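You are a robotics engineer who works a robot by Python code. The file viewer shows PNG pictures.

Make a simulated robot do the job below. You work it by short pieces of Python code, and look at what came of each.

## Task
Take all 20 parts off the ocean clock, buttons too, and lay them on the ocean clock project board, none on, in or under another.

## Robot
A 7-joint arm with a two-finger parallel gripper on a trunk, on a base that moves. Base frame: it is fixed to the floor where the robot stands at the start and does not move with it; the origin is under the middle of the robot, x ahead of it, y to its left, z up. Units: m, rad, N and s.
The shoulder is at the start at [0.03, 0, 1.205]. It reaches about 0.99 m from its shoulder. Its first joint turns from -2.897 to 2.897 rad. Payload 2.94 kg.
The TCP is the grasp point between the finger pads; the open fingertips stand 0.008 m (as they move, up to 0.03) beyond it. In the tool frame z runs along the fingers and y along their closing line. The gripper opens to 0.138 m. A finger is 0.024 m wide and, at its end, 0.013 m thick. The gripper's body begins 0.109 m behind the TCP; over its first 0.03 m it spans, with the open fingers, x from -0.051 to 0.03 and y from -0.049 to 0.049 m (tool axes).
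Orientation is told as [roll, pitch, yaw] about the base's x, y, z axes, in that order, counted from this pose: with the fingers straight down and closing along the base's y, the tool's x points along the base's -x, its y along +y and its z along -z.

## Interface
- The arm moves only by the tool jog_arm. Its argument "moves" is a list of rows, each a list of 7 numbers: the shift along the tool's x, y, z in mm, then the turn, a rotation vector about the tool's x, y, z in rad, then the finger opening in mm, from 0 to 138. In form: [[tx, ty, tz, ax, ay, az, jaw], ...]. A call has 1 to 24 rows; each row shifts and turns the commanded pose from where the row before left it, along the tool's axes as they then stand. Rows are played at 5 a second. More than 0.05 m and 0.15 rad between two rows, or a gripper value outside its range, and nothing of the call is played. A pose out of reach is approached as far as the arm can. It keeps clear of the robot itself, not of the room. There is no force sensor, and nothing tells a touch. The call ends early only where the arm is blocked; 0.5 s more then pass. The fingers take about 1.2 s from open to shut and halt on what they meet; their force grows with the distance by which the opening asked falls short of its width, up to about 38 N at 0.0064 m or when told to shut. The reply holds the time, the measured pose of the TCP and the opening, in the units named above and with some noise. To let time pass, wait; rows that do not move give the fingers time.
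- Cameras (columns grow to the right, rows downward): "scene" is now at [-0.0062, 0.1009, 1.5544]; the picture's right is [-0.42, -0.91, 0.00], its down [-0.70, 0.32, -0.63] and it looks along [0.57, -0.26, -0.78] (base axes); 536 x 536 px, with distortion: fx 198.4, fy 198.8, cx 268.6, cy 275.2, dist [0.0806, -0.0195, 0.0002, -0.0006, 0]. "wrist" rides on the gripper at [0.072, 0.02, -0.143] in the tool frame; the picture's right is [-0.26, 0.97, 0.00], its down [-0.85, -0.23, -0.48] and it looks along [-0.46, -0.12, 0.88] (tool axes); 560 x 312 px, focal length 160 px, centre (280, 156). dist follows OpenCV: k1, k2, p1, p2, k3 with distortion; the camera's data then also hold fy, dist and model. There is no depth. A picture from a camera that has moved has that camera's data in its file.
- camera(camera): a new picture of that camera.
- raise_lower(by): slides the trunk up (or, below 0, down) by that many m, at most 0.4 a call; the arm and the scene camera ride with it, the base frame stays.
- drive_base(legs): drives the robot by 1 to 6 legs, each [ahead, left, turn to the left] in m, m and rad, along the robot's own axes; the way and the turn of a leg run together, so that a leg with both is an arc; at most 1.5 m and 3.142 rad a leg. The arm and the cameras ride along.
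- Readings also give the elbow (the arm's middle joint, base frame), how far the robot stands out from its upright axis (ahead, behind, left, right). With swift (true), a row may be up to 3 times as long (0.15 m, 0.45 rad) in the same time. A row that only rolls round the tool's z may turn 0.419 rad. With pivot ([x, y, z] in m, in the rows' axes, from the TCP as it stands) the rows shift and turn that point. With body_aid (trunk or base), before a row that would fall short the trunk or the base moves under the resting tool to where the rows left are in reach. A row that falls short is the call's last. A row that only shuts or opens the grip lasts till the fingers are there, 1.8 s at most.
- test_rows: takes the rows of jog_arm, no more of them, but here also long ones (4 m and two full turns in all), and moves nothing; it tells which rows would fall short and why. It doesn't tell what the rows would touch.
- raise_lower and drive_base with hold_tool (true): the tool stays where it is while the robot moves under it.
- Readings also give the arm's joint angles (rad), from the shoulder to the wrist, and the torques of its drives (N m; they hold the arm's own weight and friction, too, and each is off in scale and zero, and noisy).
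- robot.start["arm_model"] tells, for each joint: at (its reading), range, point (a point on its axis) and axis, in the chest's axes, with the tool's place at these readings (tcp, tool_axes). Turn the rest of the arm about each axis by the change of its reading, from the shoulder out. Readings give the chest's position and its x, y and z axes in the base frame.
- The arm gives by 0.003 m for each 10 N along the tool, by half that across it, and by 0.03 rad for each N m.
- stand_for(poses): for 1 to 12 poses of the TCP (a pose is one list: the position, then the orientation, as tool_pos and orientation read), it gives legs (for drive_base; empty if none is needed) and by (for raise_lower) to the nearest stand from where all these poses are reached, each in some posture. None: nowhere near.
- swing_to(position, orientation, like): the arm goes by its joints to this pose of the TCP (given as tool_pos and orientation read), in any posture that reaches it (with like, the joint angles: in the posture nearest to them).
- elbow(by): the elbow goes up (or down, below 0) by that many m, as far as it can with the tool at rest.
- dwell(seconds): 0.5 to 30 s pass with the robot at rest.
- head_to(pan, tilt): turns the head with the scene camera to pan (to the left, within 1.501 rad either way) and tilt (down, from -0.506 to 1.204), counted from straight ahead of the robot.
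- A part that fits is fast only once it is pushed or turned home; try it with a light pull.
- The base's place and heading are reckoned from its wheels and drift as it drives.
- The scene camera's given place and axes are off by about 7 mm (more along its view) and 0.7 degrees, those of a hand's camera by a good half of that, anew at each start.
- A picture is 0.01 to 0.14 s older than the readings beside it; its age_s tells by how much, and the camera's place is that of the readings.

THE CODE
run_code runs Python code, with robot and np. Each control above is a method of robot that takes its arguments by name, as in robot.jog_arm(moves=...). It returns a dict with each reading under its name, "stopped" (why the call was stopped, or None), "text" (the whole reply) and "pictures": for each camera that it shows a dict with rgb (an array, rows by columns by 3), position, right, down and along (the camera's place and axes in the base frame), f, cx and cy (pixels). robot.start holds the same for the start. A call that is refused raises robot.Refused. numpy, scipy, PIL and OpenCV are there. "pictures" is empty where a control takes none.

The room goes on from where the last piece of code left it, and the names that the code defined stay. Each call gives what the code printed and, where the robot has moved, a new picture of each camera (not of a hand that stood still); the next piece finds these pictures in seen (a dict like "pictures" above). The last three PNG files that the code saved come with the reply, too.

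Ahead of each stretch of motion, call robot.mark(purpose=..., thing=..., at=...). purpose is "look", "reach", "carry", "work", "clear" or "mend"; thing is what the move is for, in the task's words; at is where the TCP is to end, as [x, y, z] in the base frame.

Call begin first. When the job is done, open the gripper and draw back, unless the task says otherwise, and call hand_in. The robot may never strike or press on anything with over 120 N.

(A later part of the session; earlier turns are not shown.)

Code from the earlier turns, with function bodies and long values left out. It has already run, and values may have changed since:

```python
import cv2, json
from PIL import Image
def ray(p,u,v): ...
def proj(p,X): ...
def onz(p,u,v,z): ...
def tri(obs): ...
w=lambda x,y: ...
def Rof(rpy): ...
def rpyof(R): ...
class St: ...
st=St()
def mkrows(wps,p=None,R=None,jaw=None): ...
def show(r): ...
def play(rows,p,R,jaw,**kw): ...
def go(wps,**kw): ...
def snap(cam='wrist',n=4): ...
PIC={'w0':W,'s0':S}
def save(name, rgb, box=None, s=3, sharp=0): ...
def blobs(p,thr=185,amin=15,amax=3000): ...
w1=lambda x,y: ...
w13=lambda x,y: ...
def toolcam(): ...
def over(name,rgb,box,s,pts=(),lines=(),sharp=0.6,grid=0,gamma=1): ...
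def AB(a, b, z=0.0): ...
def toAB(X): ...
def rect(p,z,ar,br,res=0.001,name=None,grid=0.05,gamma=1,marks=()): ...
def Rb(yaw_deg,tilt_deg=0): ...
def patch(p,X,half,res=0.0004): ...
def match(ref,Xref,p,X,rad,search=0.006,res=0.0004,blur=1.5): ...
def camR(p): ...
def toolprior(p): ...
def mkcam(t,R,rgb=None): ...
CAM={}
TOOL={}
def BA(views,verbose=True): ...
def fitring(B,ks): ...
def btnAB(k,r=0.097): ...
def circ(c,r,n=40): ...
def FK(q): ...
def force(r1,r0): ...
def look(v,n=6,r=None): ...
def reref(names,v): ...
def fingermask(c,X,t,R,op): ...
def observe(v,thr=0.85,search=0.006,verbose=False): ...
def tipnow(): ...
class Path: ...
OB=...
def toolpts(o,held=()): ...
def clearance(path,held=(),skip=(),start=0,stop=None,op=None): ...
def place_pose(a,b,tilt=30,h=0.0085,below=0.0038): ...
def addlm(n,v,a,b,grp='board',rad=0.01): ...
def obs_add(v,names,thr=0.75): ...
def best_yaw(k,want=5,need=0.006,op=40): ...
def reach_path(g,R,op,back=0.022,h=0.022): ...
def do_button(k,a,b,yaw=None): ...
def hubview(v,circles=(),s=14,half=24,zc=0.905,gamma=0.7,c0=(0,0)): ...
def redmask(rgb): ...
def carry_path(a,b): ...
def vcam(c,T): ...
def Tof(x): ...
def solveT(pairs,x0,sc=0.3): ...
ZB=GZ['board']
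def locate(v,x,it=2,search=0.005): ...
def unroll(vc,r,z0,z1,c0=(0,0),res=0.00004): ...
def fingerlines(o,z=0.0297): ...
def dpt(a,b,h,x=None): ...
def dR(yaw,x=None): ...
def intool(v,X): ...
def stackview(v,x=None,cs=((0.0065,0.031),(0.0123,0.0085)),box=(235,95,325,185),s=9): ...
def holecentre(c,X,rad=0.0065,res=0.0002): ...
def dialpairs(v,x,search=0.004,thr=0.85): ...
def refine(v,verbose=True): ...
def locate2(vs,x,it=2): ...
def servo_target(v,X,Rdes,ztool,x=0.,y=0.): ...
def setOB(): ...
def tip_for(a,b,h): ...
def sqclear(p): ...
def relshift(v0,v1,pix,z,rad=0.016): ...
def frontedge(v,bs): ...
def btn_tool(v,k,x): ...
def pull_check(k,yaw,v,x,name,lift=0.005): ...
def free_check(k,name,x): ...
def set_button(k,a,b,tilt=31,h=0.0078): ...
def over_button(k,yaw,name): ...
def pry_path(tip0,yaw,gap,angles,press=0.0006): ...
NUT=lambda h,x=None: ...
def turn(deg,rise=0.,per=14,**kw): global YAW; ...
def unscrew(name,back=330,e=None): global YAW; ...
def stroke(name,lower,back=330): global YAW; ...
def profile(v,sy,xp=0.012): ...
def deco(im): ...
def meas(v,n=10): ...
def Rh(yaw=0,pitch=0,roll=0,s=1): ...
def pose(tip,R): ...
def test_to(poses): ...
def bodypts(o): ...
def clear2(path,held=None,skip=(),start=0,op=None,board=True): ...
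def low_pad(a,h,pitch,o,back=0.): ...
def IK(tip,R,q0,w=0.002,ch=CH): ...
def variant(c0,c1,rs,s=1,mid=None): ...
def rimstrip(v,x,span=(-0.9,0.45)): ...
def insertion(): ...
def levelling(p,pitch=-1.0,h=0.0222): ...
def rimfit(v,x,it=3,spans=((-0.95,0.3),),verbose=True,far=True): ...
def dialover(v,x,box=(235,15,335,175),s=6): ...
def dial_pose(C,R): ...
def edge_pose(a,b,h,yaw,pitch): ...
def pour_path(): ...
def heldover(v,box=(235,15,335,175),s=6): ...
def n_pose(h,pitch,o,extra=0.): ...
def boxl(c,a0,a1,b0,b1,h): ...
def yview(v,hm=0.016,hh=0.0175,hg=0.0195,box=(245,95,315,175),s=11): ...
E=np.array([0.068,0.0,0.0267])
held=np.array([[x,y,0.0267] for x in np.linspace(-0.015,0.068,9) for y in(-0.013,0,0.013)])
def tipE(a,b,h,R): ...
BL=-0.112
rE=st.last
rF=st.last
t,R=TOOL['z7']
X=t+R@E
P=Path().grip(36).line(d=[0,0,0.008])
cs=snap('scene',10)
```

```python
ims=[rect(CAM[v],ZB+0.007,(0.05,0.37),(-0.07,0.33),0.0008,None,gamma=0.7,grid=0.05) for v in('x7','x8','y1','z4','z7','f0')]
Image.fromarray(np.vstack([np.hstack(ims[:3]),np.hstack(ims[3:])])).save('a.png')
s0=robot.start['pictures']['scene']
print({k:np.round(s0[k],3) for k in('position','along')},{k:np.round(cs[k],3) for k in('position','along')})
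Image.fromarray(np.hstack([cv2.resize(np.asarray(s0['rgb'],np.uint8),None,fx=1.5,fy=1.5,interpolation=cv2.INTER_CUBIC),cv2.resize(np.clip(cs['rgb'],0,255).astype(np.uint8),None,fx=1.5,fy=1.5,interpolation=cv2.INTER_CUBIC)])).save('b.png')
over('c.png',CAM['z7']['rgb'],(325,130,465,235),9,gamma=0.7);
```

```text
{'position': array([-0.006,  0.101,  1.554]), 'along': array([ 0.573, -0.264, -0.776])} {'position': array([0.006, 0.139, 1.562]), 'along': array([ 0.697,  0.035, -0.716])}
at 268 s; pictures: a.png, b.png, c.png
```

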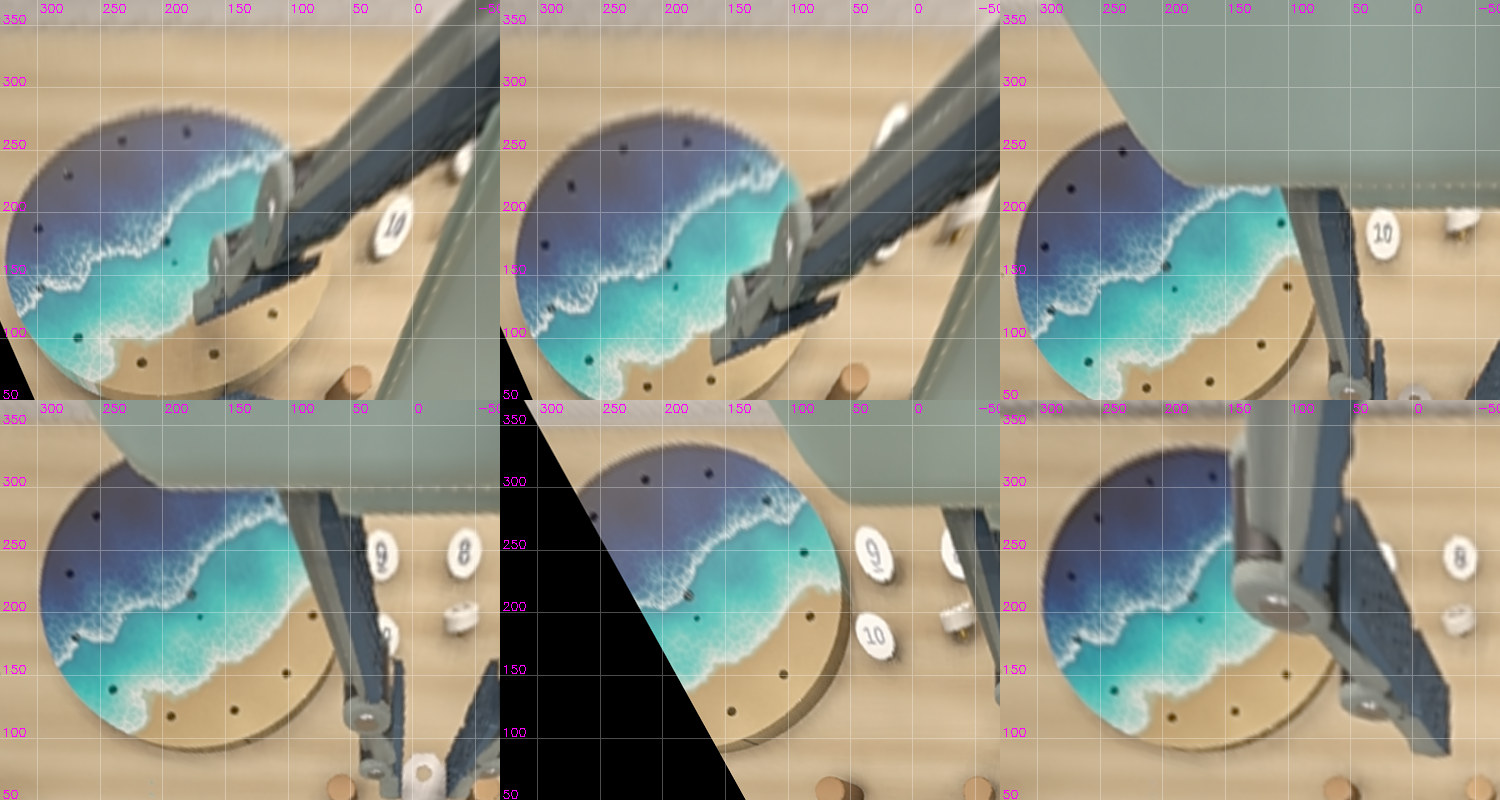

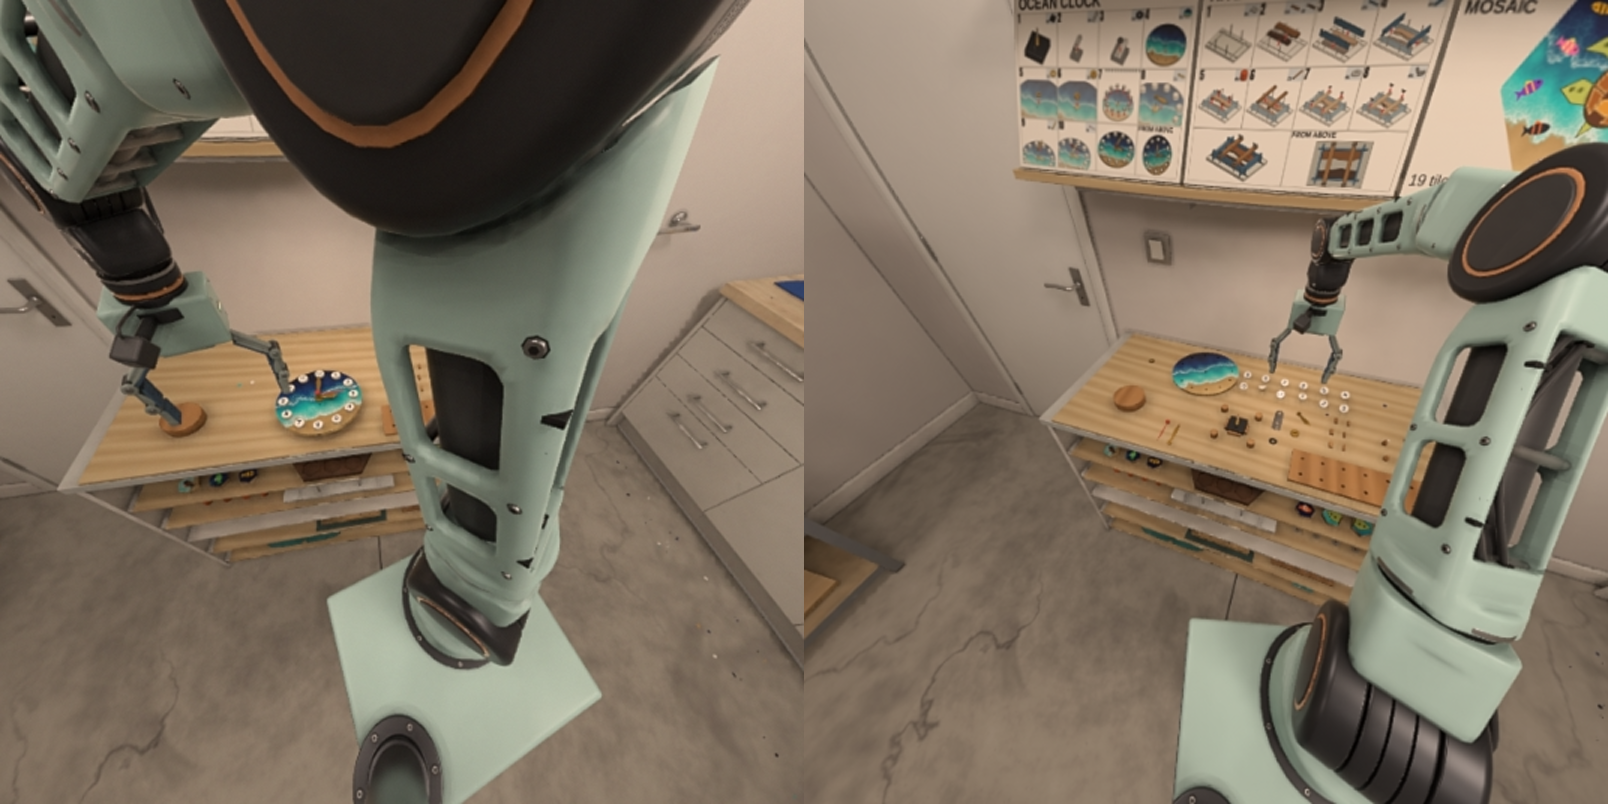

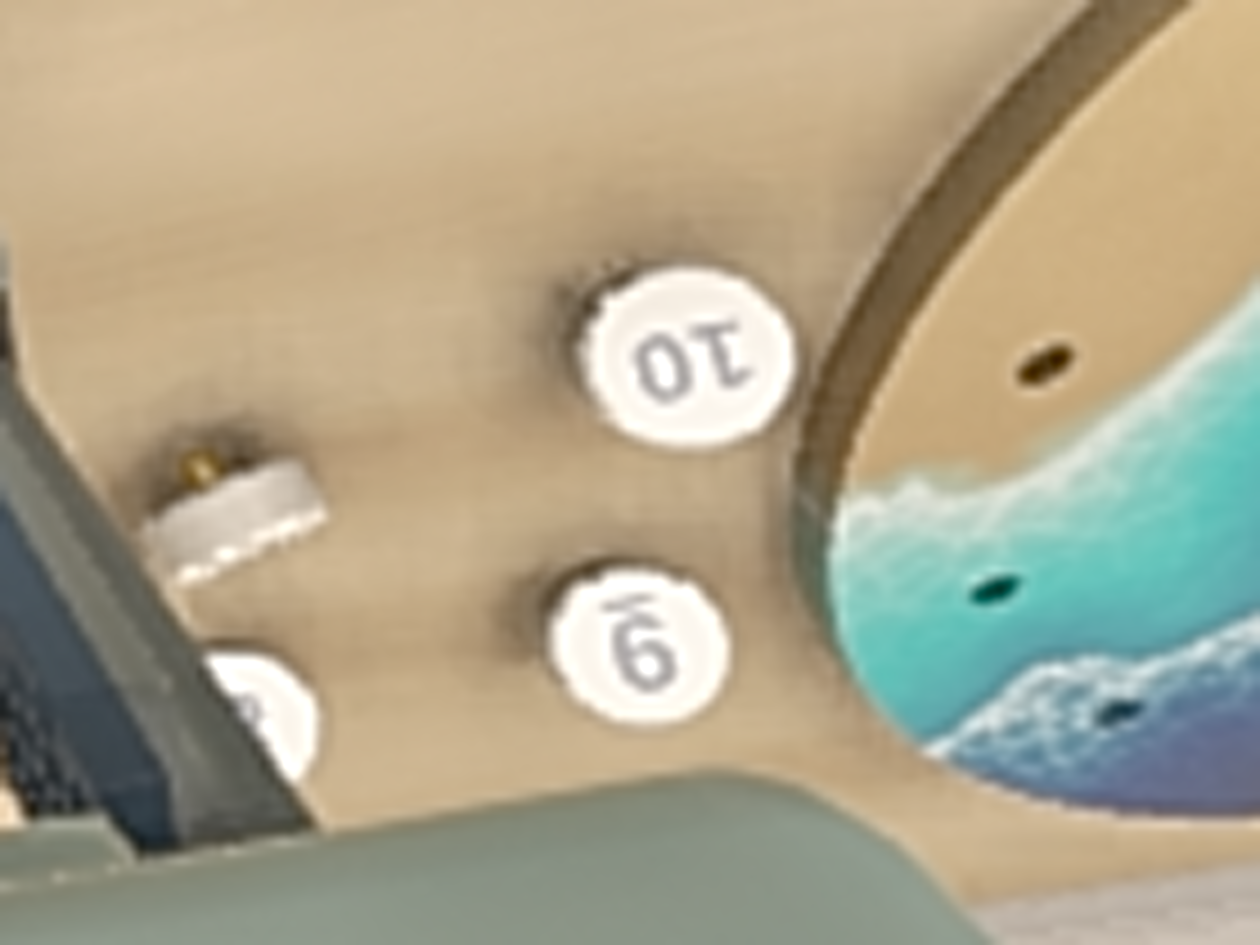

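```python
vs=('y0','y1','y2','y3','y4','y6','z0','z1','z2','z3','z4','z6','z7','f0')
ims=[]
for v in vs:
    im=rect(CAM[v],ZB+0.007,(0.0,0.37),(-0.03,0.35),0.0012,None,gamma=0.7,grid=0.05); cv2.putText(im,v+' t=%.1f'%PIC[v]['r'].get('time',0),(150,300),0,0.6,(255,0,0),2); ims.append(im)
ims.append(np.zeros_like(ims[0]))
Image.fromarray(np.vstack([np.hstack(ims[i:i+5]) for i in(0,5,10)])).save('a.png')
print(list(PIC['f0']['r'].keys()))
```

```text
['stopped', 'text', 'clock', 'tool_pos', 'orientation', 'opening', 'joint angles', 'joint torques', 'elbow', "joints allow a turn about the tool's z of", 'trunk travel left (down, up)', 'robot x, y, heading', 'stands out', 'chest position', 'chest axes', 'head pan, tilt', 'pictures']
at 268 s; pictures: a.png
```

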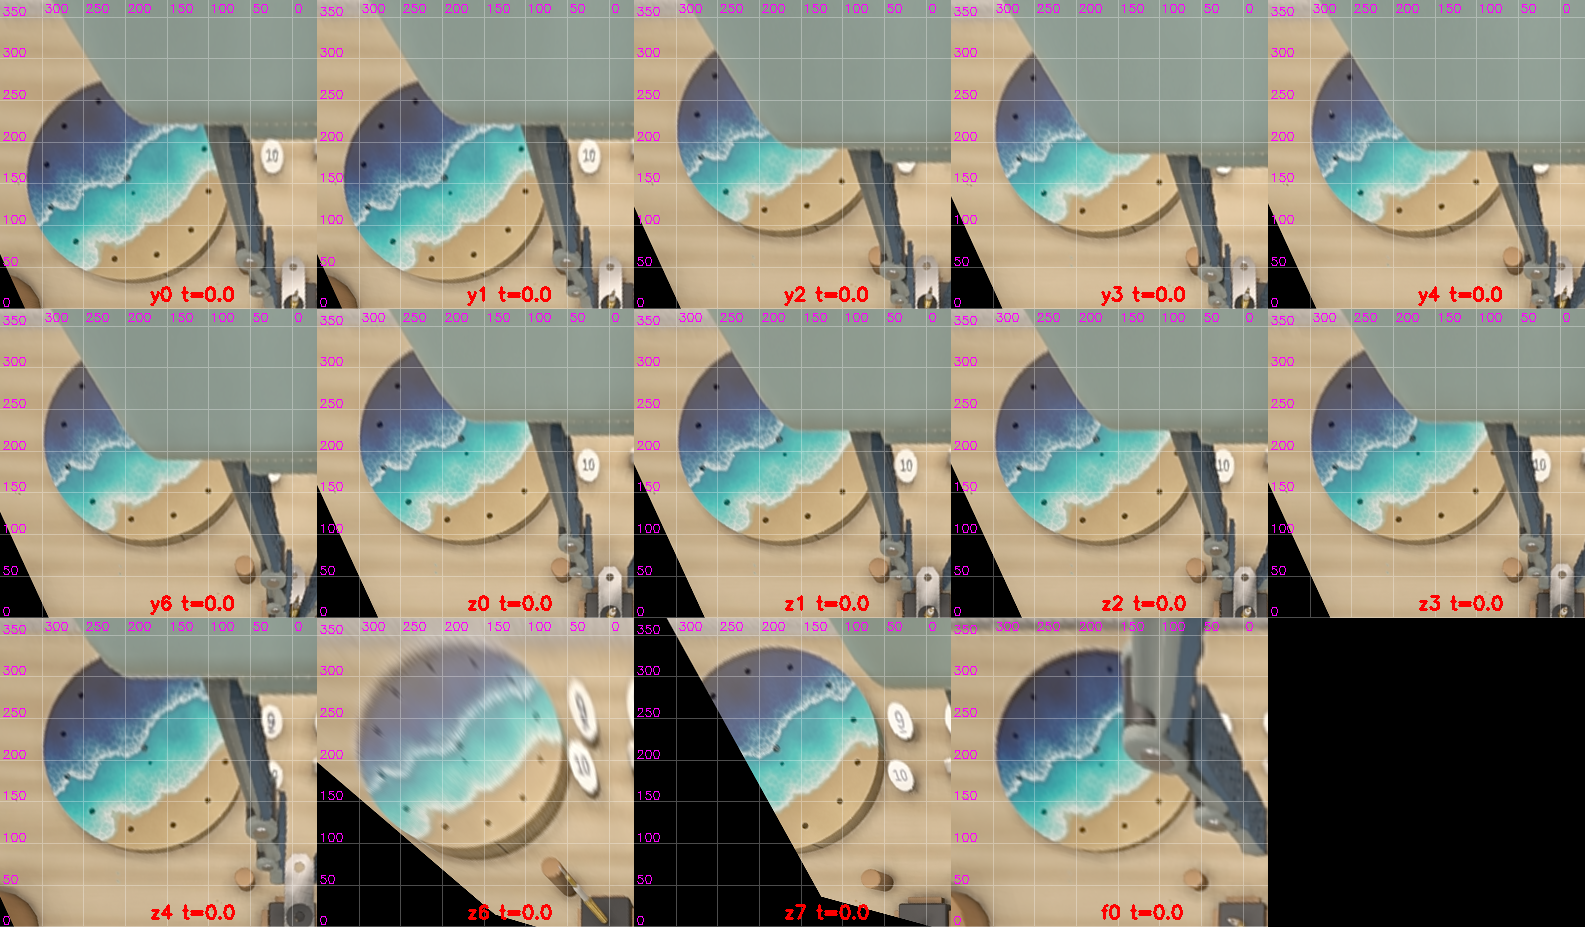

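Request:
hand_in()

```text
Handed in.
```

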